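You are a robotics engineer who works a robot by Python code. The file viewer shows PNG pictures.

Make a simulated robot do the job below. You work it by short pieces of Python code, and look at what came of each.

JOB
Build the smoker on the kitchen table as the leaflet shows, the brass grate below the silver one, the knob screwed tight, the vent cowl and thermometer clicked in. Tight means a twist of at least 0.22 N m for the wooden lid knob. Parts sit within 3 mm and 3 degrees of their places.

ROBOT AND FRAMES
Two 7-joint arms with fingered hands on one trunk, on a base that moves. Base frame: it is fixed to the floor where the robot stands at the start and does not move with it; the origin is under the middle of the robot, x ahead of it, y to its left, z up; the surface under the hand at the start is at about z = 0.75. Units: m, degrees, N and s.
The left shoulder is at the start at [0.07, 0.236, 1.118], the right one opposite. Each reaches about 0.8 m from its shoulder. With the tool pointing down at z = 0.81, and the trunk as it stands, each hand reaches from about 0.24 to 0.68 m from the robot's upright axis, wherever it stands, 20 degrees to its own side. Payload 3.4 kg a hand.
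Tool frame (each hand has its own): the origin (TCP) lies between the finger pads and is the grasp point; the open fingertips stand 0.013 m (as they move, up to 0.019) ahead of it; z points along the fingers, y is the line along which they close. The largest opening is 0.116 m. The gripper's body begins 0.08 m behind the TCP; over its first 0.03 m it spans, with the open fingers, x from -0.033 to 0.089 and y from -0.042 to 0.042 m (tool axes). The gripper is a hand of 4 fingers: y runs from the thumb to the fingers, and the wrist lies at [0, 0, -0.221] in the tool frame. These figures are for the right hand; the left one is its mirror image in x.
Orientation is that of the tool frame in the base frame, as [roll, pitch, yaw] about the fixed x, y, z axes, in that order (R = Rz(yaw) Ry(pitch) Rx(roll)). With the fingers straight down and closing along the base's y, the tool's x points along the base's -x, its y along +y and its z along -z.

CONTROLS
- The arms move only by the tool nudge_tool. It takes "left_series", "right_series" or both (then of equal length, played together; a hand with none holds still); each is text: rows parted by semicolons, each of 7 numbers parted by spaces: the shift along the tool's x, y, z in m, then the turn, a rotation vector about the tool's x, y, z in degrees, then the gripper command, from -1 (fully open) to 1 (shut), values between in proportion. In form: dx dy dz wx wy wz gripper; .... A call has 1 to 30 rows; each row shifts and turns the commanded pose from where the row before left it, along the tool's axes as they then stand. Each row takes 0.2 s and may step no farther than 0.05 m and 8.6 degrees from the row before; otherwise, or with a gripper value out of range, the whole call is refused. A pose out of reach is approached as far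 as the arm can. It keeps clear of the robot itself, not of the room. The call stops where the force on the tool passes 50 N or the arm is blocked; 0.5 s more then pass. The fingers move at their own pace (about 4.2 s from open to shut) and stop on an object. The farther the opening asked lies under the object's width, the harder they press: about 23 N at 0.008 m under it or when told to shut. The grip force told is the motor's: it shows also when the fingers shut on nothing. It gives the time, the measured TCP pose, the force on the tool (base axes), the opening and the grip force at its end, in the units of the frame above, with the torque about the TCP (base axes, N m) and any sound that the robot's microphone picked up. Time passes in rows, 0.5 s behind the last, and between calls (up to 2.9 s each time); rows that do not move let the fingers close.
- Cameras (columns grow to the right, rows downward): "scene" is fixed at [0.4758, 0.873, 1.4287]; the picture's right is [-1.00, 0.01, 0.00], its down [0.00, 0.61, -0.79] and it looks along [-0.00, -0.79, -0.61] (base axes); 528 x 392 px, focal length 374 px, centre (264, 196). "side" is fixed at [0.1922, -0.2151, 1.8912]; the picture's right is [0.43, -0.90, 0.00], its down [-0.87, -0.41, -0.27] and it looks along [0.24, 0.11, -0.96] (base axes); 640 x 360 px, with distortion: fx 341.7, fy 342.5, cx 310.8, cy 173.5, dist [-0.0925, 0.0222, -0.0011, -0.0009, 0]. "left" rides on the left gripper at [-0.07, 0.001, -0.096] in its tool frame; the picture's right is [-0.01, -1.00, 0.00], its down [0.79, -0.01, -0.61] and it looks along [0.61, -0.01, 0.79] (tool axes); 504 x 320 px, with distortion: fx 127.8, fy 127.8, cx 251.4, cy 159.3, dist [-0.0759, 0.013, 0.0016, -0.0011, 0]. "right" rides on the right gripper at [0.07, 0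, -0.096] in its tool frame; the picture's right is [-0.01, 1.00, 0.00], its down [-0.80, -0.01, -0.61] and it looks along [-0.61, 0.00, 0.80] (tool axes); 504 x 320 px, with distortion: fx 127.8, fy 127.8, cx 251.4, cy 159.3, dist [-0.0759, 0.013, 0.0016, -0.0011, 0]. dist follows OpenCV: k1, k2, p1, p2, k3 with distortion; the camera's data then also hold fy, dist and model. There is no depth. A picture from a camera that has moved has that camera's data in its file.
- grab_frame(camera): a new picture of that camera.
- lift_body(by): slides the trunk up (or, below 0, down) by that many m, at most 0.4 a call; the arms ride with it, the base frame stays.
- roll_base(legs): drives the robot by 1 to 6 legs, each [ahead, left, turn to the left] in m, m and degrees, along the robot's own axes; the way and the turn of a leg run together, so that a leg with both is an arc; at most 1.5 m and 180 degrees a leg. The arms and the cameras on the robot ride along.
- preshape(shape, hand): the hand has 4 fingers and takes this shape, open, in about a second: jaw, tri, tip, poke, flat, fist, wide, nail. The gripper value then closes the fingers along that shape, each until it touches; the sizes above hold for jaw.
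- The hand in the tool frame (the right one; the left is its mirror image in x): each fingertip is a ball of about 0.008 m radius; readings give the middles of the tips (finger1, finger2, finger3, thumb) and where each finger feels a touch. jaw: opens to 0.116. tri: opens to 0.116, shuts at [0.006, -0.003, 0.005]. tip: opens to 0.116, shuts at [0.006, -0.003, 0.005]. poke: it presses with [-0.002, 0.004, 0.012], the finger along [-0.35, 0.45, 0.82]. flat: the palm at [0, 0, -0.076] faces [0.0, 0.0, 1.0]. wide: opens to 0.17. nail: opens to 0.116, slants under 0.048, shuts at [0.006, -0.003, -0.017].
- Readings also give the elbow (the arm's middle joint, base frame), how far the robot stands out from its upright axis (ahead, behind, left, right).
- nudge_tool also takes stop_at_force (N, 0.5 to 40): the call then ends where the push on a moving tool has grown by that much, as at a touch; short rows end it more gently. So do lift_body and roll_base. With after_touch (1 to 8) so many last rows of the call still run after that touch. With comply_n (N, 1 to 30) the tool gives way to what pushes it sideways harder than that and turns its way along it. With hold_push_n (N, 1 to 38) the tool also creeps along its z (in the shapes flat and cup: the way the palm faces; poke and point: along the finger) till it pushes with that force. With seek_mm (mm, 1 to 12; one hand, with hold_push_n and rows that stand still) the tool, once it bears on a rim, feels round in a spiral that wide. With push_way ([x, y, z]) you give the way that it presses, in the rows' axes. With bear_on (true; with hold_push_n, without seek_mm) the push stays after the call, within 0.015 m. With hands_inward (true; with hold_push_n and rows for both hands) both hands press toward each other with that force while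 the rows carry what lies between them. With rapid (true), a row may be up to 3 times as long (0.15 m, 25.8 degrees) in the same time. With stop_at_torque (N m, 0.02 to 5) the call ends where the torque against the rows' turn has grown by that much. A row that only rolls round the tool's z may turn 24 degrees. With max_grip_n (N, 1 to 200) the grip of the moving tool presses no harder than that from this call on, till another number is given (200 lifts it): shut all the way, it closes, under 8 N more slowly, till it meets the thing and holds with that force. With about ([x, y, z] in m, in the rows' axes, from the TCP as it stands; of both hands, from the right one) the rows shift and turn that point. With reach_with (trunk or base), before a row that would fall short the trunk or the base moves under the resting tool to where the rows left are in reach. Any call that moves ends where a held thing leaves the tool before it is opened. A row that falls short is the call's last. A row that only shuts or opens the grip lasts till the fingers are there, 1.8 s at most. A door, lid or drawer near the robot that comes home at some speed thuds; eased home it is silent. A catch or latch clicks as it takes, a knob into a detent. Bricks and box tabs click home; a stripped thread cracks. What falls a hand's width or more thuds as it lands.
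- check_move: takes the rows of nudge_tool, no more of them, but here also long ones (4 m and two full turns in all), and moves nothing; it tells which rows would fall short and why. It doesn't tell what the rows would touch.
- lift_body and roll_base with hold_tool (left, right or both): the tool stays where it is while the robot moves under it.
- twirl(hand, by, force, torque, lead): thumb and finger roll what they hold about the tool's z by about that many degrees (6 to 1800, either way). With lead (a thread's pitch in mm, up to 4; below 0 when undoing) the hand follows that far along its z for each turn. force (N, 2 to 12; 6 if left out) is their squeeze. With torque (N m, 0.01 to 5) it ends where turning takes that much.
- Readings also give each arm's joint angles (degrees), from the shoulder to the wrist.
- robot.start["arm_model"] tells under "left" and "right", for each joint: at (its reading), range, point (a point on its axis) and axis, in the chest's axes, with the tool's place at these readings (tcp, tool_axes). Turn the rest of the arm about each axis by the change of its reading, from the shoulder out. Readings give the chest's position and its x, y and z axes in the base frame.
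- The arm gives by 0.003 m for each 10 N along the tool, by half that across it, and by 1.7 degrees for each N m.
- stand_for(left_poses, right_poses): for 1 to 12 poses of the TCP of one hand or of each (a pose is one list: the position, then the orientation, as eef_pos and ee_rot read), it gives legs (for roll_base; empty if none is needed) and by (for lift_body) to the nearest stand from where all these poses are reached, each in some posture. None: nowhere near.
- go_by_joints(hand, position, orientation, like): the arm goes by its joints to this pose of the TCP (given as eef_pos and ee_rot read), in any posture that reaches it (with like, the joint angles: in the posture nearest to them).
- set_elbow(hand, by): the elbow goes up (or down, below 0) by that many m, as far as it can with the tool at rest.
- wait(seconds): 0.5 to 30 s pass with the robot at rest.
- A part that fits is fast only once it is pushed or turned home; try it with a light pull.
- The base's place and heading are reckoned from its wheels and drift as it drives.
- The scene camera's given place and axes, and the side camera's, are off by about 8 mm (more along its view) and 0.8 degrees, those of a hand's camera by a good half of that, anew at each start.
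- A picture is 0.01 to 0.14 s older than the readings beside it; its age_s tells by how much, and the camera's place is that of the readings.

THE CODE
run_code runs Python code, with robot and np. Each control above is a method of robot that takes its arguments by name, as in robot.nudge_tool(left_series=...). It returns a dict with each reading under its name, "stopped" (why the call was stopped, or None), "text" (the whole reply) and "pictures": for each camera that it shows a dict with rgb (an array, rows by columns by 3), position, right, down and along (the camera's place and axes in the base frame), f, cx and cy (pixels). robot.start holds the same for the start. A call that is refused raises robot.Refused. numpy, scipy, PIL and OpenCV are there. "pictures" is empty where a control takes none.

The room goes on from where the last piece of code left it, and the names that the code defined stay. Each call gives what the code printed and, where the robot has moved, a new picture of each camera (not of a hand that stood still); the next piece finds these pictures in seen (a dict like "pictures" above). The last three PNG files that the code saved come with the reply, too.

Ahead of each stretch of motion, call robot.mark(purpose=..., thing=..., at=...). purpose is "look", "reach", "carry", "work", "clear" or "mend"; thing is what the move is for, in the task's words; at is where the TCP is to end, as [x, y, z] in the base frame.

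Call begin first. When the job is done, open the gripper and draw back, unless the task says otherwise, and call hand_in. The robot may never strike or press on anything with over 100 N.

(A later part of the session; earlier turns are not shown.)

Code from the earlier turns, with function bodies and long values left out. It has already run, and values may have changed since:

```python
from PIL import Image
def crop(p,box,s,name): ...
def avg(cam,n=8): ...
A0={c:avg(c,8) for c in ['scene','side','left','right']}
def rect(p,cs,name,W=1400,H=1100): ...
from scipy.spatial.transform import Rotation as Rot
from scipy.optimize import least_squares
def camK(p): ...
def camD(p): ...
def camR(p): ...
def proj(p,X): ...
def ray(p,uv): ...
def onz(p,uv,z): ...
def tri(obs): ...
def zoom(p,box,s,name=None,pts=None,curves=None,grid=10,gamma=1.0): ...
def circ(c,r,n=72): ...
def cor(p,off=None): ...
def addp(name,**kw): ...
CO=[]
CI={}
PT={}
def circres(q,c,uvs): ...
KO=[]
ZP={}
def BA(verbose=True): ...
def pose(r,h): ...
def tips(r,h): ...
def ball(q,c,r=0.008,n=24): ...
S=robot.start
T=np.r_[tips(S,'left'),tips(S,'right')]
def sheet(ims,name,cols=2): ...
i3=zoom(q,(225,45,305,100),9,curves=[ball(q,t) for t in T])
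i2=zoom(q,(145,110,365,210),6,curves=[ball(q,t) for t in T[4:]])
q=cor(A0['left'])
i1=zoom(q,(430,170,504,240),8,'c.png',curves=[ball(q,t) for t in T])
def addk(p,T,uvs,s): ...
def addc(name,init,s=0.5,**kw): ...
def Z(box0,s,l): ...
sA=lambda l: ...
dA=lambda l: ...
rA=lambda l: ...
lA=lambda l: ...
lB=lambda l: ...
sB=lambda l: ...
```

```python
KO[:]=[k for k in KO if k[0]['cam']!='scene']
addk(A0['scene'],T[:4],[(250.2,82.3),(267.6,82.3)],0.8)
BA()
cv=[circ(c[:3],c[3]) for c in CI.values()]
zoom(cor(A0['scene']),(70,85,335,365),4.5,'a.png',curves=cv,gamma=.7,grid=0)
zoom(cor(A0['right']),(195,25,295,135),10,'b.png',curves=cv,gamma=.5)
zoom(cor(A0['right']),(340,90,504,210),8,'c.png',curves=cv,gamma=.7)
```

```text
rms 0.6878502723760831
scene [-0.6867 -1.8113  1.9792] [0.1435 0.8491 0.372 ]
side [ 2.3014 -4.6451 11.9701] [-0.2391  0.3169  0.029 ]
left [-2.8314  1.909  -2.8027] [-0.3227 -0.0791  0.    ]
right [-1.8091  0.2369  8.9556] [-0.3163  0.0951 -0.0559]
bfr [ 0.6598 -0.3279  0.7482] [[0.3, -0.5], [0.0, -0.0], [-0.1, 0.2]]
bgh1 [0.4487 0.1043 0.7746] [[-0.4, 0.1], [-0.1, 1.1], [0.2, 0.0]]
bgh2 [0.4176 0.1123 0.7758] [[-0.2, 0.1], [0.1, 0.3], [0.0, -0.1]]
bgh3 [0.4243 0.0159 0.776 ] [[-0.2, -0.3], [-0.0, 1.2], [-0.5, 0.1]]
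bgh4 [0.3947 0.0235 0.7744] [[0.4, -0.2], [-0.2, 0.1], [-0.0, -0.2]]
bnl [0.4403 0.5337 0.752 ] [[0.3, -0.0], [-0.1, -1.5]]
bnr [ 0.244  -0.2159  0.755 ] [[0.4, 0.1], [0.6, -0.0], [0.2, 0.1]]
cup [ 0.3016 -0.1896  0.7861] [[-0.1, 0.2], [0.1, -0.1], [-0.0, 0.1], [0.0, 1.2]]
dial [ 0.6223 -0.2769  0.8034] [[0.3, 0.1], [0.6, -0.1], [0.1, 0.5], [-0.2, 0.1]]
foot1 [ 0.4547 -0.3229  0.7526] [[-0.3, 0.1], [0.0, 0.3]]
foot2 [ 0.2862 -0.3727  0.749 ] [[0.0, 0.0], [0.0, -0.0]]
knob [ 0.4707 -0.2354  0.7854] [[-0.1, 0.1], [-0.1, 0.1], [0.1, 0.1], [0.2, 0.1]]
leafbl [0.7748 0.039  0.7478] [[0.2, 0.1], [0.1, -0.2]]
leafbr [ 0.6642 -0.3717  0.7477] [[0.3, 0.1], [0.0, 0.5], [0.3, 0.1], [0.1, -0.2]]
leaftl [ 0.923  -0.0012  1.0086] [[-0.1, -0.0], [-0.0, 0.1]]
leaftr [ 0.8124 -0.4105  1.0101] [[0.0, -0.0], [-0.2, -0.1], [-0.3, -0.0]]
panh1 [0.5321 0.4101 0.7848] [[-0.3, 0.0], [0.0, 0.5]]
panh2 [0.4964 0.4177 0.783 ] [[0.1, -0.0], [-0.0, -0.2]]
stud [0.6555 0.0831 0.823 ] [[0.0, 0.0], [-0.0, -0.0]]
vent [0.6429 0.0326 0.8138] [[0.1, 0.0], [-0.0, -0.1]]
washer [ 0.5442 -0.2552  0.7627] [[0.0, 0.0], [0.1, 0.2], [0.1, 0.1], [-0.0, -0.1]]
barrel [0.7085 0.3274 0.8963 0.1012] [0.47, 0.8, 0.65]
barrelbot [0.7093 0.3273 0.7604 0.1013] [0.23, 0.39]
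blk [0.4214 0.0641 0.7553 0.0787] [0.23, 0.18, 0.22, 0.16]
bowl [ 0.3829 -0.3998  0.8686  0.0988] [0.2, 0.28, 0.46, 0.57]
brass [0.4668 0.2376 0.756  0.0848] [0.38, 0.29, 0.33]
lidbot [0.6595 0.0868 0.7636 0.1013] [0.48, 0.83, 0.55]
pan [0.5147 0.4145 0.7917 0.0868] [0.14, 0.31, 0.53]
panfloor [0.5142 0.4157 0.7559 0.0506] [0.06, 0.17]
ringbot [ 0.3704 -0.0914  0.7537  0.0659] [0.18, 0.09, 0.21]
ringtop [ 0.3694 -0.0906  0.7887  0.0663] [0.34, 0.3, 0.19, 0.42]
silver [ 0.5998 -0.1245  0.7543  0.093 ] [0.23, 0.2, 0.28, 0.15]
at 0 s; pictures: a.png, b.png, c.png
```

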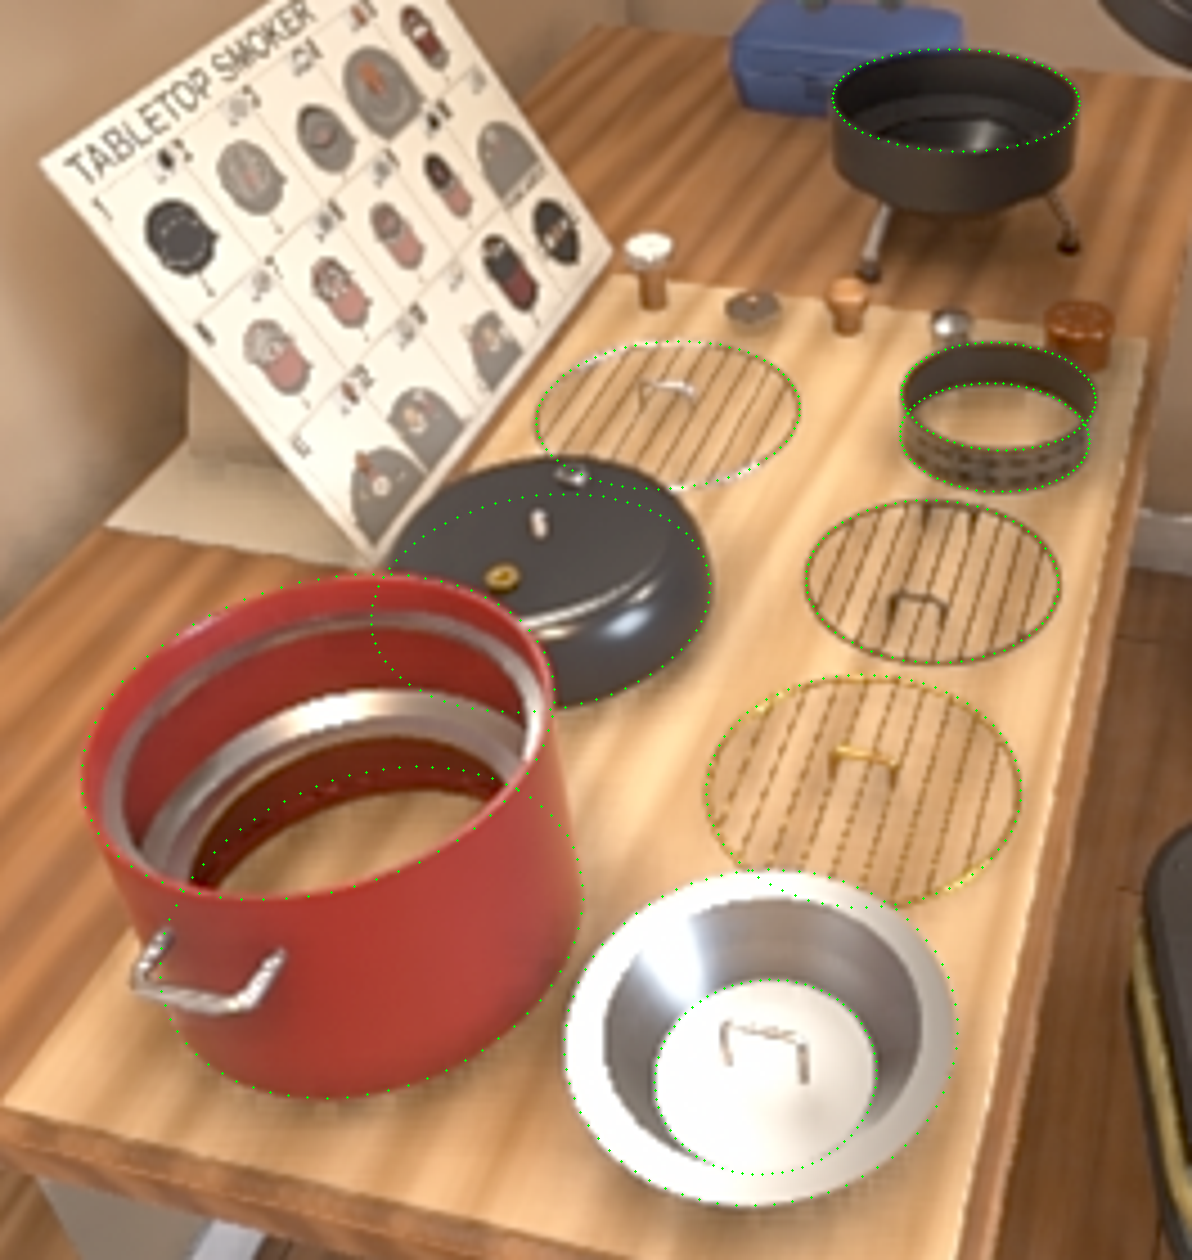

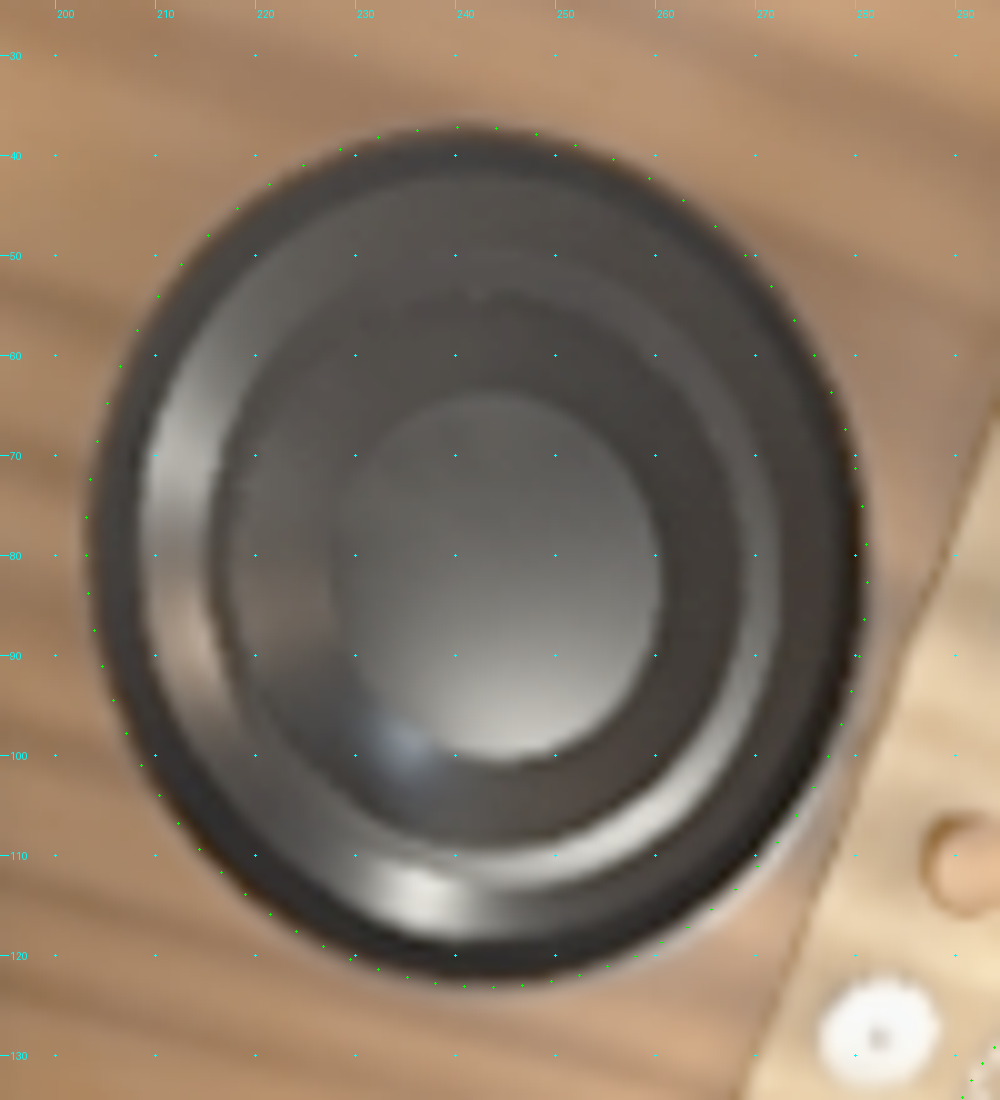

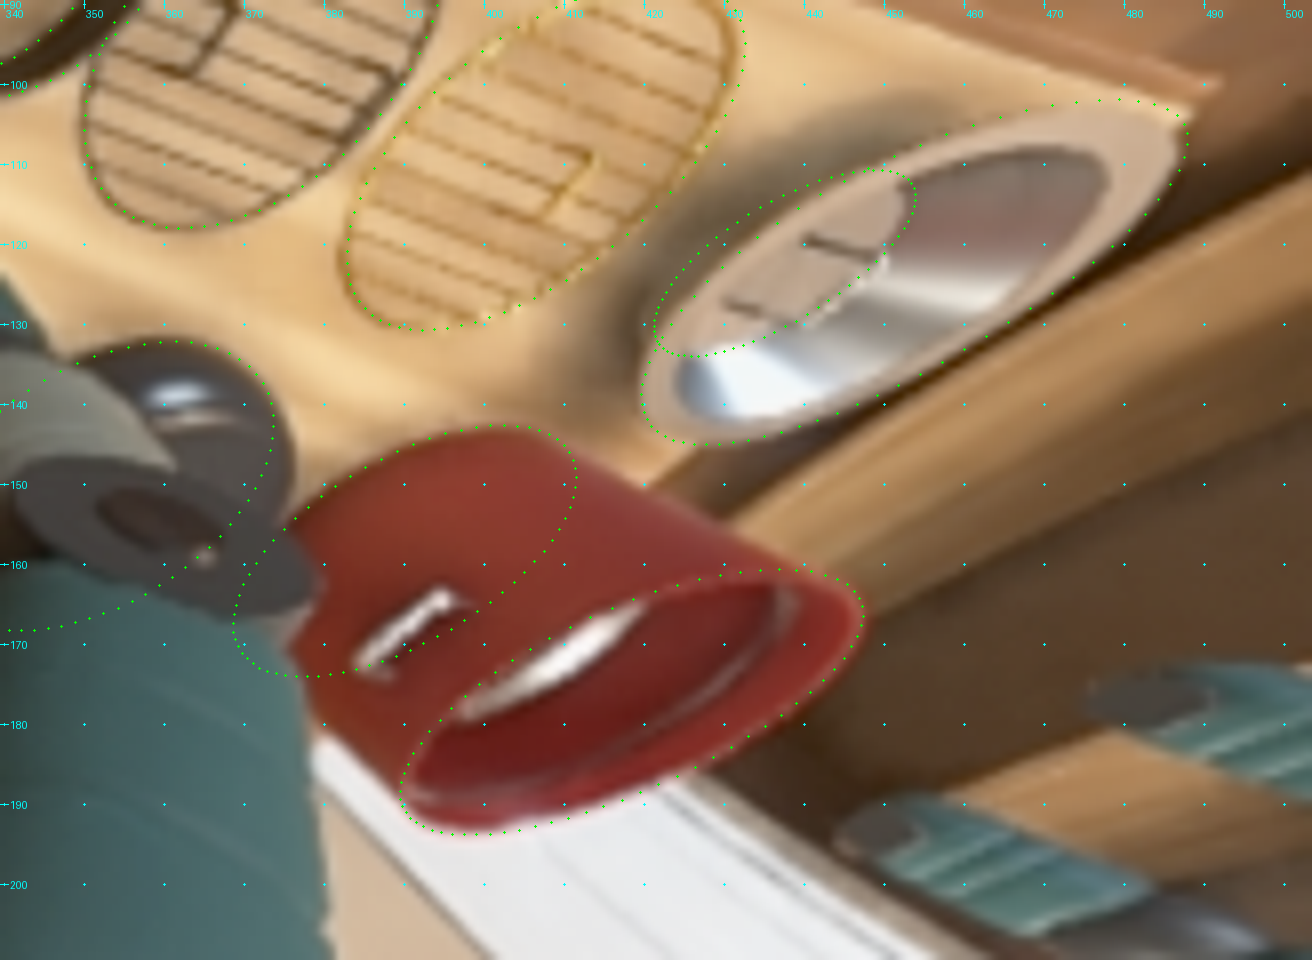

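```python
ZP.update(bnr=(.752,.0007),bfr=(.752,.0007),bnl=(.752,.001),leafbr=(.750,.002),leafbl=(.750,.002),blk=(.7545,.0007),silver=(.7545,.0007),brass=(.7545,.0007))
rB=lambda l:Z((195,25),10,l); rC=lambda l:Z((340,90),8,l)
addc('bowlcone',[.383,-.4,.84,.096],right=rB([(141,555),(480,172),(490,941),(240,270),(240,830)]),scene=sA([(715,145),(620,157),(820,162)]),left=lA([(1183,660),(1130,790),(1030,872)]),side=dA([(795,745),(850,625),(850,880)]))
addc('bowlledgein',[.383,-.4,.82,.072],right=rB([(745,575),(490,850),(680,765),(480,293),(670,380)]),side=dA([(815,755),(950,620),(1090,750),(945,897)]),scene=sA([(715,184),(630,197)]))
addc('bowlfloor',[.383,-.4,.80,.05],right=rB([(332,570),(662,580),(495,392),(500,762)]),side=dA([(845,768),(940,670),(938,863),(1032,765)]))
addc('b_top_out',[.709,.327,.87,.098],scene=sB([(440,229),(140,430),(250,281),(560,252)]),right=rC([(800,605),(700,720),(480,803)]))
addc('b_top_in',[.709,.327,.87,.09],scene=sB([(450,249),(162,430),(260,300),(560,275),(609,355)]),left=lB([(360,103),(250,75)]))
addc('b_low_out',[.709,.327,.82,.098],scene=sB([(455,315),(185,480),(300,360),(580,345)]),side=Z((160,20),4,[(275,86),(200,130),(340,98)]))
addc('b_low_in',[.709,.327,.81,.08],scene=sB([(460,367),(238,520),(330,403),(580,405)]),side=Z((160,20),4,[(280,112),(225,142),(330,122)]),left=lB([(345,15),(425,88)]))
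BA()
```

```text
rms 0.819643207301598
scene [0.2753 0.6843 2.063 ] [0.2689 0.7301 0.5297]
side [ 0.4838 -2.8946 12.529 ] [-0.0972  0.4384  0.0827]
left [-2.802   2.4426 -3.1649] [-0.1327 -0.0583 -0.0028]
right [-1.9391 -0.2151  9.083 ] [-0.5252  0.0885 -0.0922]
bfr [ 0.6602 -0.3272  0.7519] [[0.2, -0.7], [0.3, 0.1], [0.2, 0.4]]
bgh1 [0.4501 0.1043 0.7742] [[-0.5, 0.1], [-0.1, 1.0], [0.2, 0.0]]
bgh2 [0.4189 0.1123 0.7753] [[-0.2, 0.1], [0.1, 0.3], [-0.0, -0.0]]
bgh3 [0.4256 0.0158 0.7756] [[-0.2, -0.3], [-0.1, 1.2], [-0.5, 0.2]]
bgh4 [0.396  0.0234 0.774 ] [[0.4, -0.1], [-0.2, 0.0], [0.0, -0.2]]
bnl [0.4416 0.5342 0.7519] [[0.3, -0.1], [-0.2, -1.5]]
bnr [ 0.2451 -0.2159  0.7522] [[0.4, 0.7], [0.6, 0.1], [0.1, 0.1]]
cup [ 0.3028 -0.1898  0.7856] [[-0.1, 0.3], [0.2, -0.0], [0.0, 0.1], [-0.0, 1.2]]
dial [ 0.6235 -0.2772  0.8041] [[0.3, 0.1], [0.7, -0.2], [0.1, 0.5], [-0.2, 0.1]]
foot1 [ 0.4561 -0.323   0.7531] [[-0.3, 0.1], [0.0, 0.3]]
foot2 [ 0.2873 -0.3724  0.7492] [[0.1, 0.0], [0.1, -0.1]]
knob [ 0.4719 -0.2356  0.7856] [[-0.1, 0.2], [-0.0, 0.0], [0.1, 0.1], [0.2, 0.1]]
leafbl [0.7761 0.0389 0.7492] [[0.2, -0.1], [-0.0, -0.3]]
leafbr [ 0.6654 -0.3715  0.7495] [[0.3, 0.1], [0.0, 0.3], [0.4, 0.1], [0.1, -0.1]]
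leaftl [ 0.924  -0.0017  1.0095] [[-0.0, -0.0], [-0.0, 0.1]]
leaftr [ 0.8126 -0.4108  1.0116] [[0.1, 0.0], [-0.2, -0.2], [-0.4, 0.0]]
panh1 [0.5332 0.4106 0.7846] [[-0.3, 0.0], [0.0, 0.5]]
panh2 [0.4976 0.4182 0.7827] [[0.1, -0.0], [-0.0, -0.2]]
stud [0.6568 0.0831 0.8233] [[-0.0, -0.0], [0.0, 0.0]]
vent [0.6442 0.0326 0.8142] [[0.1, 0.0], [-0.0, -0.0]]
washer [ 0.5455 -0.2555  0.7631] [[0.0, 0.0], [0.1, 0.1], [0.1, 0.1], [-0.0, -0.0]]
b_low_in [0.7104 0.3261 0.8088 0.0767] [0.24, 1.05, 1.29]
b_low_out [0.7106 0.3292 0.8269 0.0943] [0.2, 0.72]
b_top_in [0.7076 0.3365 0.8811 0.0877] [0.38, 0.12]
b_top_out [0.711  0.3286 0.8799 0.0951] [0.26, 0.21]
barrel [0.7095 0.3278 0.8964 0.1012] [0.56, 0.8, 0.67]
barrelbot [0.7104 0.3277 0.7604 0.1011] [0.22, 0.38]
blk [0.4228 0.064  0.7546 0.0787] [0.23, 0.24, 0.2, 0.19]
bowl [ 0.3839 -0.3999  0.8689  0.0988] [0.18, 0.18, 0.44, 0.56]
bowlcone [ 0.3844 -0.4067  0.8296  0.0929] [1.27, 0.24, 0.65, 1.25]
bowlfloor [ 0.3847 -0.3989  0.7865  0.0508] [0.29, 0.23]
bowlledgein [ 0.3849 -0.3985  0.819   0.072 ] [0.13, 0.31, 0.19]
brass [0.4683 0.2376 0.7547 0.0847] [0.31, 0.41, 0.43]
lidbot [0.6611 0.0868 0.7637 0.1015] [0.5, 0.84, 0.54]
pan [0.5159 0.4149 0.7914 0.0869] [0.17, 0.34, 0.57]
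panfloor [0.5155 0.4162 0.7558 0.0505] [0.05, 0.18]
ringbot [ 0.3716 -0.0916  0.7533  0.066 ] [0.18, 0.08, 0.21]
ringtop [ 0.3707 -0.0908  0.7882  0.0663] [0.34, 0.26, 0.2, 0.4]
silver [ 0.6012 -0.1248  0.7545  0.0931] [0.19, 0.18, 0.26, 0.17]
at 0 s; pictures: none, as the robot has not moved
```

```python
from scipy.spatial.transform import Slerp
R0=np.diag([-1.,1,-1])
def Rz(a): return Rot.from_euler('z',a,degrees=True).as_matrix()
def Rd(psi): return Rz(psi)@R0
def psi_of(R): return np.degrees(np.arctan2(-R[1,0],-R[0,0]))
LAST=dict(robot.start); GR={'left':-1.,'right':-1.}; WMAX={'left':.116,'right':.116}
def gval(h,w): return float(np.clip(1-2*w/WMAX[h],-1,1))
def W(p,R=None,w=None,r=0.04):
    if R is not None and np.isscalar(R): R=Rd(R)
    return dict(p=np.array(p,float),R=R,w=w,r=r)
def dense(h,wps,start=None):
    p0,Rs=start or pose(LAST,h)
    Ps=[p0]+[w['p'] for w in wps]; n=len(Ps)
    # orientation: interpolate over waypoints without one
    L=np.r_[0,np.cumsum([np.linalg.norm(Ps[i+1]-Ps[i])+1e-6 for i in range(n-1)])]
    ks=[0]+[i+1 for i,w in enumerate(wps) if w['R'] is not None]; Rk=[Rs]+[w['R'] for w in wps if w['R'] is not None]
    if ks[-1]!=n-1: ks.append(n-1); Rk.append(Rk[-1])
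    Rall=Slerp(L[ks],Rot.from_matrix(Rk))(L)
    u=np.linspace(0,n-1,200*(n-1)+1); P=np.array([np.interp(u,range(n),np.array(Ps)[:,k]) for k in range(3)]).T
    for i in range(1,n-1):
        r=wps[i-1]['r']; la=L[i]-L[i-1]; lb=L[i+1]-L[i]
        fa=min(r/la,.5 if i>1 else .95); fb=min(r/lb,.5 if i<n-2 else .95)
        if r<=0: continue
        a=Ps[i]+(Ps[i-1]-Ps[i])*fa; b=Ps[i]+(Ps[i+1]-Ps[i])*fb
        m=(u>=i-fa)&(u<=i+fb); t=np.interp(u[m],[i-fa,i,i+fb],[0,.5,1])[:,None]
        P[m]=(1-t)**2*a+2*t*(1-t)*Ps[i]+t*t*b
    Rr=Slerp(range(n),Rall)(u)
    g=GR[h]; gs=[]
    for w in wps:
        if w['w'] is not None: g=gval(h,w['w'])
        gs.append(g)
    G=np.array(gs)[np.clip(np.ceil(u-1e-9).astype(int)-1,0,n-2)]
    return u,P,Rr,G
def plan(paths,step=0.04,astep=7.,n=None,start=None):
    D={};cost={}
    for h,wps in paths.items():
        u,P,Rr,G=dense(h,wps,start and start[h]); D[h]=(u,P,Rr,G)
        c=np.maximum(np.linalg.norm(np.diff(P,axis=0),axis=1)/step,np.degrees((Rr[:-1].inv()*Rr[1:]).magnitude())/astep)+1e-9
        cost[h]=np.r_[0,np.cumsum(c)]
    tot=max(c[-1] for c in cost.values())
    def prof(N):
        k=np.arange(N); return np.minimum(1,np.minimum((k+1)/3.,(N-k)/4.))
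    N=1
    while prof(N).sum()<tot: N+=1
    if n: N=max(N,n)
    s=np.cumsum(prof(N)); s/=s[-1]; out={}
    for h,(u,P,Rr,G) in D.items():
        uu=np.clip(np.interp(s*cost[h][-1],cost[h],u),0,u[-1])
        PP=np.array([np.interp(uu,u,P[:,k]) for k in range(3)]).T; RR=Slerp(u,Rr)(uu).as_matrix(); GG=G[np.clip(np.searchsorted(u,uu),0,len(u)-1)]
        p,R=P[0],Rr[0].as_matrix(); rows=[]
        for q,Q,g in zip(PP,RR,GG):
            rows.append(np.r_[R.T@(q-p),np.degrees(Rot.from_matrix(R.T@Q).as_rotvec()),g]); p,R=q,Q
        out[h]=np.array(rows)
    return out
def ser(rows): return '; '.join(' '.join('%.5f'%x for x in r) for r in rows)
def show(r,hands=('left','right')):
    print('t',r.get('clock'),'stopped:',r['stopped'])
    for h in hands:
        p,R=pose(r,h); print(' ',h,p,'psi %.1f'%psi_of(R),'z',R[:,2].round(3),'F',r[h+'_ft_force'],'T',r[h+'_ft_torque'],'w',r[h+'_grip_width'],'gf',r[h+'_finger_force'],'q',r[h+'_joint angles'])
    for k,v in r.items():
        if k not in robot.start and k!='pictures': print('  ',k,':',v)
def upd(r):
    global LAST
    LAST=r
    for c,p in r.get('pictures',{}).items(): p['cam']=c
    return r
def send(rows,**kw):
    N=len(next(iter(rows.values())))
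    for i in range(0,N,30):
        r=upd(robot.nudge_tool(**{h+'_series':ser(x[i:i+30]) for h,x in rows.items()},**kw))
        for h,x in rows.items(): GR[h]=float(x[i:i+30][-1][6])
        if r['stopped']: break
    show(r,list(rows)); return r
def go(step=0.04,astep=7.,n=None,hold=0,kw={},**paths):
    rows=plan(paths,step,astep,n)
    if hold: rows={h:np.r_[x,np.tile(np.r_[np.zeros(6),x[-1,6]],(hold,1))] for h,x in rows.items()}
    return send(rows,**kw)
def chk(step=0.04,astep=7.,**paths):
    rows=plan(paths,step,astep); print('rows',len(next(iter(rows.values()))))
    print(robot.check_move(**{h+'_series':ser(x[:30]) for h,x in rows.items()})['text'])
def snap(cam,n=6):
    q=avg(cam,n); q['cam']=cam; q['rd']={k:v for k,v in LAST.items() if k not in('pictures','arm_model')}; return q
BOWL=np.array([.3842,-.3995])
pa=dict(right=[W([.42,.0,.95],-15,r=.08),W([.4228,.064,.84],-15)],left=[W([.48,.40,1.13],-15)])
chk(**pa)
```

```text
rows 17
right hand would fall short: row 10, 11, 12, 13, 14, 15, 16, 17 (row 10: joint 2, 7 at its end (1 is at the shoulder); short by 0.01 m and 1.0 degrees; another posture of the arm reaches the last pose; with reach_with the robot looks for a place from which the rows are in reach)
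left fingertips at the last pose, as now bent (base frame): [[0.514, 0.46, 1.124], [0.477, 0.469, 1.124], [0.443, 0.342, 1.124], [0.48, 0.332, 1.124]]
right fingertips at the last pose, as now bent (base frame): [[0.42, 0.134, 0.837], [0.457, 0.124, 0.837], [0.423, -0.004, 0.837], [0.386, 0.006, 0.837]]
at 0 s; pictures: scene, side
```

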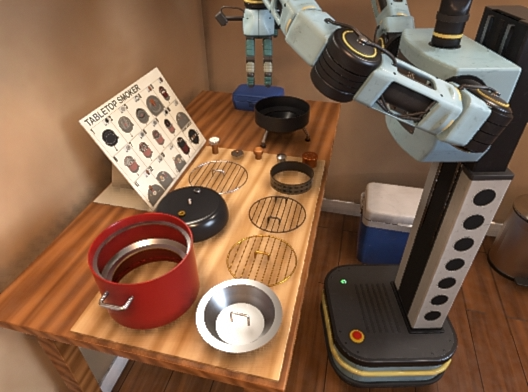

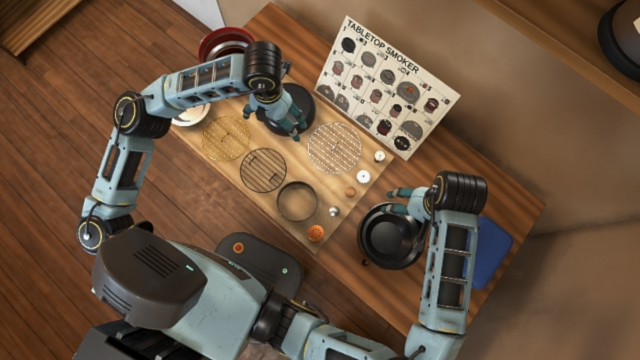

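```python
def chk(step=0.04,astep=7.,**paths):
    rows=plan(paths,step,astep); print('rows',len(next(iter(rows.values()))))
    t=robot.check_move(**{h+'_series':ser(x[:30]) for h,x in rows.items()})['text']
    print('\n'.join(l for l in t.split('\n') if 'fingertips' not in l))
pa=dict(right=[W([.42,.03,.95],150,r=.08),W([.4228,.064,.84],165)],left=[W([.48,.40,1.13],-15)])
chk(astep=8,**pa)
chk(step=.1,astep=30,right=[W([.42,.03,.95],150,r=.08),W([.4228,.064,.77],165,r=0),W([.42,.03,.95]),W([.384,-.4,.95]),W([.384,-.4,.84])],left=[W([.48,.40,1.13],-15),W([.48,.42,1.13],-15),W([.48,.2,1.13],-15)])
AM=robot.start['arm_model']
def fk(h,q):
    m=AM[h]; R=np.eye(3); t=np.zeros(3); pts=[]
    for a,p,ax,qi in zip(m['at'],m['point'],m['axis'],q):
        p=np.array(p); pts.append(R@p+t); Ri=Rot.from_rotvec(np.array(ax)*np.radians(qi-a)).as_matrix(); t=t+R@(p-Ri@p); R=R@Ri
    return R@m['tcp']+t, R@np.array(m['tool_axes']).T, pts
```

```text
rows 25
right hand would fall short: row 16, 17, 18, 19, 20, 21, 22, 23, 24, 25 (row 16: joint 1, 2 at its end (1 is at the shoulder); short by 0.019 m and 6.0 degrees; another posture of the arm reaches the last pose; with reach_with the robot looks for a place from which the rows are in reach)
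rows 17
right hand would fall short: row 5, 6, 7, 8, 9, 10, 11 (row 5: joint 1, 2 at its end (1 is at the shoulder); short by 0.017 m and 5.0 degrees; another posture of the arm reaches the last pose; with reach_with the robot looks for a place from which the rows are in reach)
at 0 s; pictures: scene, side
```

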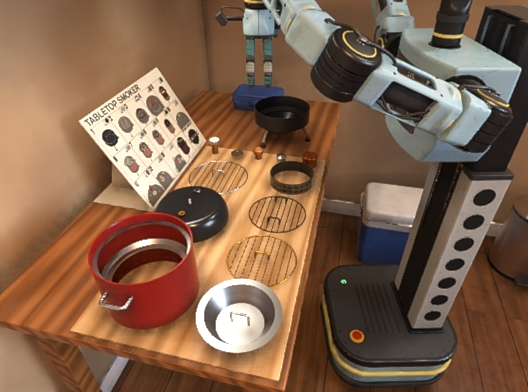

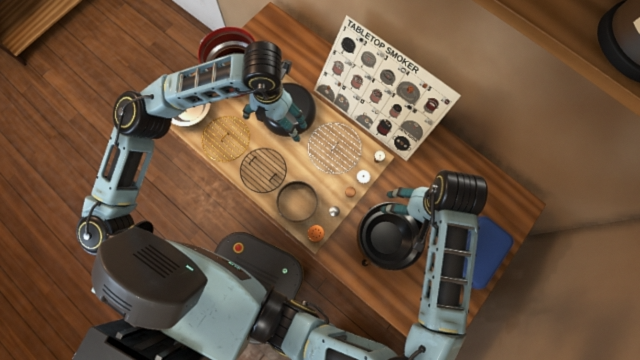

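```python
def chest(r=None):
    r=r or LAST; return np.array(r['chest position'],float),np.array(r['chest axes'],float).T
def fkw(h,q,ch=None):
    c,C=ch or chest(); p,R,pts=fk(h,q); return c+C@p,C@R,[c+C@x for x in pts]
for h in('left','right'):
    p,R,pts=fkw(h,LAST[h+'_joint angles']); print(p,psi_of(R),pts[3])
def ik(h,p,R,q0,ch=None,wmid=0.002):
    rg=np.array(AM[h]['range']); mid=rg.mean(1); half=(rg[:,1]-rg[:,0])/2
    def f(q):
        a,B,_=fkw(h,q,ch); return np.r_[(a-p)*10,Rot.from_matrix(B.T@R).as_rotvec()*2,wmid*10*((q-mid)/half)**3]
    s=least_squares(f,np.clip(q0,rg[:,0]+1,rg[:,1]-1),bounds=(rg[:,0],rg[:,1]),x_scale=10)
    return s.x,np.linalg.norm(s.fun[:3])*100
rng=np.random.default_rng(0)
for psi in(-15,165):
  for name,p in dict(pre=[.4228,.064,.88],blk=[.4228,.064,.773],bowlup=[.384,-.4,.95],bowl=[.384,-.4,.84],cup=[.303,-.19,.775]).items():
    q,e=ik('right',np.array(p),Rd(psi),np.array([60,30,70,70,60,80,0.]))
    print(psi,name,q.round(0),round(e,1),fkw('right',q)[2][3])
```

```text
[0.4663 0.0042 1.1379] -0.10588582487024444 [0.3246 0.2382 1.2243]
[ 0.3973 -0.3763  1.1446] -0.04225506837288858 [ 0.104  -0.4349  1.3062]
-15 pre [ 86. -23. 147.   2.  51. 103. 128.] 94.5 [ 0.3259 -0.1442  1.0744]
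-15 blk [ 73. -23. 147.   2.  46.  89. 125.] 81.9 [ 0.3094 -0.1442  1.018 ]
-15 bowlup [ 74. -23.  65. 110.  97. 115.  22.] 20.3 [ 0.326  -0.1538  1.0587]
-15 bowl [130. -11. 141. 115.  59.  42.  33.] 0.0 [ 0.2937 -0.2031  1.2758]
-15 cup [118. -23. 147. 132.  95.  61.   8.] 69.6 [ 0.3104 -0.1442  1.2166]
165 pre [ 86. -23. 147.   2.  51. 103. -52.] 94.4 [ 0.3259 -0.1442  1.0744]
165 blk [ 73. -23. 147.   2.  46.  89. -55.] 81.8 [ 0.3093 -0.1442  1.018 ]
165 bowlup [  74.  -23.   65.  110.   97.  115. -157.] 20.3 [ 0.3259 -0.1538  1.0587]
165 bowl [  45.  -23.   55.  113.  125.  115. -144.] 8.5 [ 0.2664 -0.1515  0.9452]
165 cup [-19. -23.  -6. 138. 153. 115. -90.] 5.9 [ 0.0173 -0.127   0.8721]
at 0 s; pictures: none, as the robot has not moved
```

```python
for psi in(-15,165):
  for name,p in dict(pre=[.4228,.064,.88],blk=[.4228,.064,.773],bowlup=[.384,-.4,.95],bowl=[.384,-.4,.84],cup=[.303,-.19,.775]).items():
    q,e=ik('right',np.array(p),Rd(psi),np.array([80,30,-70,70,-70,90,0 if psi<0 else -150.]))
    print(psi,name,q.round(0),round(e,1),fkw('right',q)[2][3])
```

```text
-15 pre [ 124.   -9. -130.   85.  -44.   56.  172.] 0.0 [ 0.3015 -0.171   1.2529]
-15 blk [ 113.  -17. -141.   80.  -45.   45.  172.] 0.0 [ 0.3153 -0.1377  1.196 ]
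-15 bowlup [ 71.  89. -61. 116. -86.  99. 132.] 0.0 [ 0.1039 -0.5097  1.1217]
-15 bowl [ 44.  89. -54. 115. -95.  81. 132.] 0.0 [ 0.1035 -0.5096  1.1089]
-15 cup [  29.   60.  -56.  137. -124.   95.  172.] 0.0 [ 0.1624 -0.4603  0.9873]
165 pre [  97.    4. -101.   85.  -82.   80.    5.] 0.0 [ 0.3439 -0.2266  1.1485]
165 blk [  80.    3. -101.   80.  -98.   77.    4.] 0.0 [ 0.3402 -0.2204  1.0663]
165 bowlup [ 71.  89. -61. 116. -86.  99. -48.] 0.0 [ 0.1041 -0.5096  1.1217]
165 bowl [ 45.  89. -55. 115. -95.  81. -48.] 0.0 [ 0.1037 -0.5095  1.1089]
165 cup [  66.   64.  -94.  137. -116.   81.    0.] 0.0 [ 0.2015 -0.4708  1.0576]
at 0 s; pictures: none, as the robot has not moved
```

```python
qg,e=ik('right',np.array([.4228,.064,.86]),Rd(165),np.array([97,10,-95,85,-82,80,5.]))
q0=np.array(LAST['right_joint angles'])
for s in np.linspace(0,1,9):
    p,R,pts=fkw('right',q0+(qg-q0)*s); print(p,R[:,2],pts[3])
print(qg)
```

```text
[ 0.3973 -0.3763  1.1446] [ 0.0007 -0.0008 -1.    ] [ 0.104  -0.4349  1.3062]
[ 0.3909 -0.4378  1.0954] [ 0.0742  0.2108 -0.9747] [ 0.0777 -0.4824  1.2418]
[ 0.4014 -0.4428  1.0214] [ 0.0966  0.4094 -0.9072] [ 0.0814 -0.5073  1.1665]
[ 0.4297 -0.3888  0.9517] [ 0.0507  0.5651 -0.8235] [ 0.1159 -0.5071  1.0975]
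[ 0.46   -0.2899  0.9069] [-0.0569  0.6432 -0.7636] [ 0.1731 -0.4825  1.05  ]
[ 0.4733 -0.1709  0.8887] [-0.1842  0.6169 -0.7652] [ 0.2391 -0.4365  1.0328]
[ 0.4619 -0.0598  0.8834] [-0.2595  0.4803 -0.8379] [ 0.2977 -0.3742  1.0466]
[0.4373 0.0215 0.875 ] [-0.2096  0.2571 -0.9434] [ 0.3356 -0.3019  1.0843]
[0.4228 0.064  0.86  ] [ 0.  0. -1.] [ 0.3451 -0.2261  1.1333]
[  94.2457    3.689  -101.0601   85.0249  -84.7731   79.6559    5.4609]
at 0 s; pictures: none, as the robot has not moved
```

```python
qg,e=ik('right',np.array([.4228,.06,.97]),Rd(165),np.array([97,10,-95,85,-82,80,5.]))
for s in np.linspace(0,1,9):
    p,R,pts=fkw('right',q0+(qg-q0)*s); print(p,R[:,2],pts[3],min((p+R@np.array([a,b,.013]))[2] for a in(-.03,.03) for b in(-.074,.074)).round(3))
print(qg)
```

```text
[ 0.3973 -0.3763  1.1446] [ 0.0007 -0.0008 -1.    ] [ 0.104  -0.4349  1.3062] 1.132
[ 0.3886 -0.4306  1.1096] [ 0.0977  0.2429 -0.9651] [ 0.0731 -0.4822  1.2424] 1.076
[ 0.4019 -0.4299  1.0537] [ 0.1403  0.4701 -0.8714] [ 0.0775 -0.5071  1.168 ] 1.004
[ 0.4353 -0.3734  1.0068] [ 0.0989  0.6447 -0.758 ] [ 0.117  -0.5073  1.1037] 0.948
[ 0.4689 -0.2746  0.9865] [-0.0205  0.7309 -0.6823] [ 0.1807 -0.4833  1.0666] 0.929
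[ 0.4807 -0.1578  0.9891] [-0.1666  0.7027 -0.6917] [ 0.2503 -0.4381  1.0654] 0.943
[ 0.4646 -0.0502  0.9954] [-0.2563  0.5541 -0.792 ] [ 0.3066 -0.3765  1.0978] 0.967
[0.4362 0.0259 0.9885] [-0.2103  0.3046 -0.929 ] [ 0.335  -0.3048  1.1522] 0.958
[0.4228 0.06   0.97  ] [ 0.      0.0001 -1.    ] [ 0.3293 -0.2294  1.2117] 0.957
[ 110.8605    4.3928 -100.0501   84.4723  -68.3925   84.1791    2.1311]
at 0 s; pictures: none, as the robot has not moved
```

```python
robot.mark(purpose='clear',thing='room for the right arm over the charcoal grate',at=[.48,.38,1.12])
r=go(left=[W([.48,.38,1.12],-15)])
if not r['stopped']:
    robot.mark(purpose='reach',thing='charcoal grate',at=[.4228,.064,.773])
    r=upd(robot.go_by_joints(hand='right',position=[.4228,.06,.97],orientation=Rot.from_matrix(Rd(165)).as_euler('xyz',degrees=True).tolist(),like=qg.tolist())); show(r); print(r['text'])
```

```text
t 3.8 stopped: None
  left [0.4774 0.3818 1.1177] psi -15.1 z [ 0.001 -0.002 -1.   ] F [0.0, 0.6, -0.5] T [0.02, -0.02, 0.01] w 0.1159 gf 0.1 q [126.5, 58.5, -101.1, 78.3, -75.2, 113.4, -84.0]
   left joints allow a turn about the tool's z of : [80.0, -260.0]
t 8.2 stopped: None
  left [0.4782 0.3839 1.1178] psi -15.1 z [ 0.001 -0.004 -1.   ] F [-0.1, -0.6, 1.1] T [0.0, 0.0, 0.04] w 0.1159 gf 0.1 q [126.9, 58.6, -101.5, 78.6, -75.0, 113.4, -83.8]
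  right [0.4242 0.06   0.97  ] psi 164.9 z [-0. -0. -1.] F [-0.2, 0.2, 0.0] T [0.0, 0.0, 0.03] w 0.1156 gf 0.1 q [110.3, 5.2, -98.9, 85.5, -69.3, 84.9, 2.9]
clock: 8.2
left_eef_pos: [0.4782, 0.3839, 1.1178]
left_ee_rot: [-179.8, 0.1, 164.9]
left_ft_force: [-0.1, -0.6, 1.1]
left_ft_torque: [0.0, 0.0, 0.04]
left_grip_width: 0.1159
left_finger_force: 0.1
left_shape: jaw
left_fingertips: [[-0.0201, 0.066, 0.005], [0.0183, 0.0663, 0.005], [0.0187, -0.0666, 0.0054], [-0.019, -0.0665, 0.0051]]
left_joint angles: [126.9, 58.6, -101.5, 78.6, -75.0, 113.4, -83.8]
left_elbow: [0.207, 0.4533, 1.2117]
right_eef_pos: [0.4242, 0.06, 0.97]
right_ee_rot: [180.0, 0.0, -15.1]
right_ft_force: [-0.2, 0.2, 0.0]
right_ft_torque: [0.0, 0.0, 0.03]
right_grip_width: 0.1156
right_finger_force: 0.1
right_shape: jaw
right_fingertips: [[0.0187, 0.0656, 0.0051], [-0.0196, 0.0665, 0.0051], [-0.0194, -0.0654, 0.0053], [0.0197, -0.0658, 0.005]]
right_joint angles: [110.3, 5.2, -98.9, 85.5, -69.3, 84.9, 2.9]
right_elbow: [0.3313, -0.2306, 1.2096]
trunk travel left (down, up): [-0.625, 0.315]
robot x, y, heading: [-0.001, 0.002, -0.4]
stands out: [0.572, 0.263, 0.521, 0.297]
chest position: [0.0034, 0.0026, 1.1168]
chest axes: [[1.0, 0.0, -0.0028], [0.0, 1.0, -0.0015], [0.0028, 0.0015, 1.0]]
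at 8 s; pictures: scene, right, left, side
```

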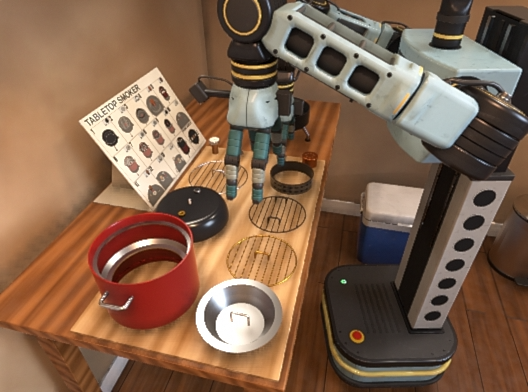

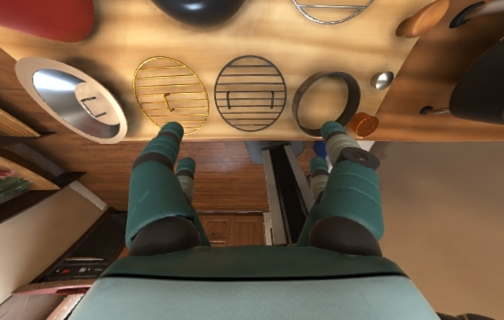

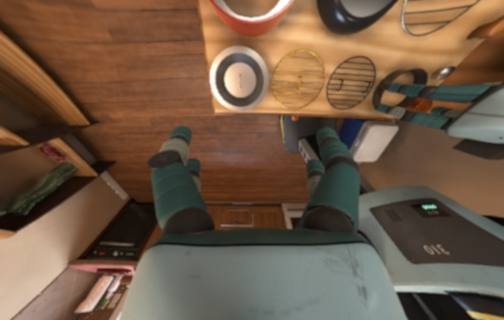

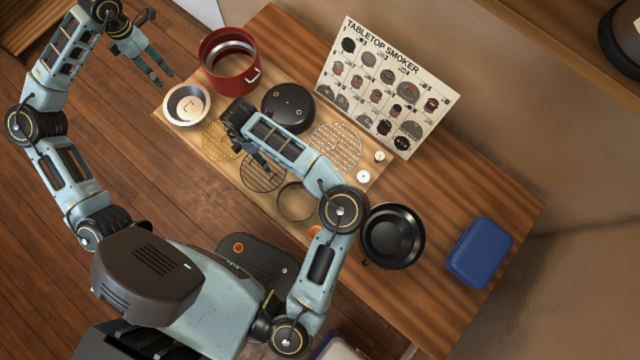

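```python
A1={c:snap(c) for c in ['scene','side','left','right']}
for c in A0: A0[c]['rd']={k:v for k,v in robot.start.items() if k not in('pictures','arm_model')}
for A in(A0,A1):
  for h in('left','right'):
    p,R=pose(A[h]['rd'],h); print(h,R.T@(A[h]['position']-p),R.T@A[h]['along'],R.T@A[h]['right'])
cv=[circ(c[:3],c[3]) for c in CI.values()]
zoom(cor(A1['right']),(200,0,504,150),5,'a.png',curves=cv,pts=list(PT.values()),gamma=.7)
zoom(cor(A1['right']),(0,0,260,150),5,'b.png',curves=cv,pts=list(PT.values()),gamma=.7)
zoom(cor(A1['left']),(190,0,480,125),5,'c.png',curves=cv,pts=list(PT.values()),gamma=.7)
```

```text
left [-0.0703 -0.     -0.0949] [ 0.607  -0.0067  0.7948] [-0.0096 -1.     -0.0011]
right [ 0.0673  0.001  -0.0981] [-0.6058 -0.0019  0.7956] [-0.0062  0.9999 -0.0023]
left [-0.0689 -0.0005 -0.095 ] [ 0.6081 -0.004   0.7939] [-0.0102 -1.      0.0026]
right [ 0.0685  0.0008 -0.0964] [-0.6062 -0.0055  0.7953] [-0.0092  0.9999 -0.0001]
at 8 s; pictures: a.png, b.png, c.png
```

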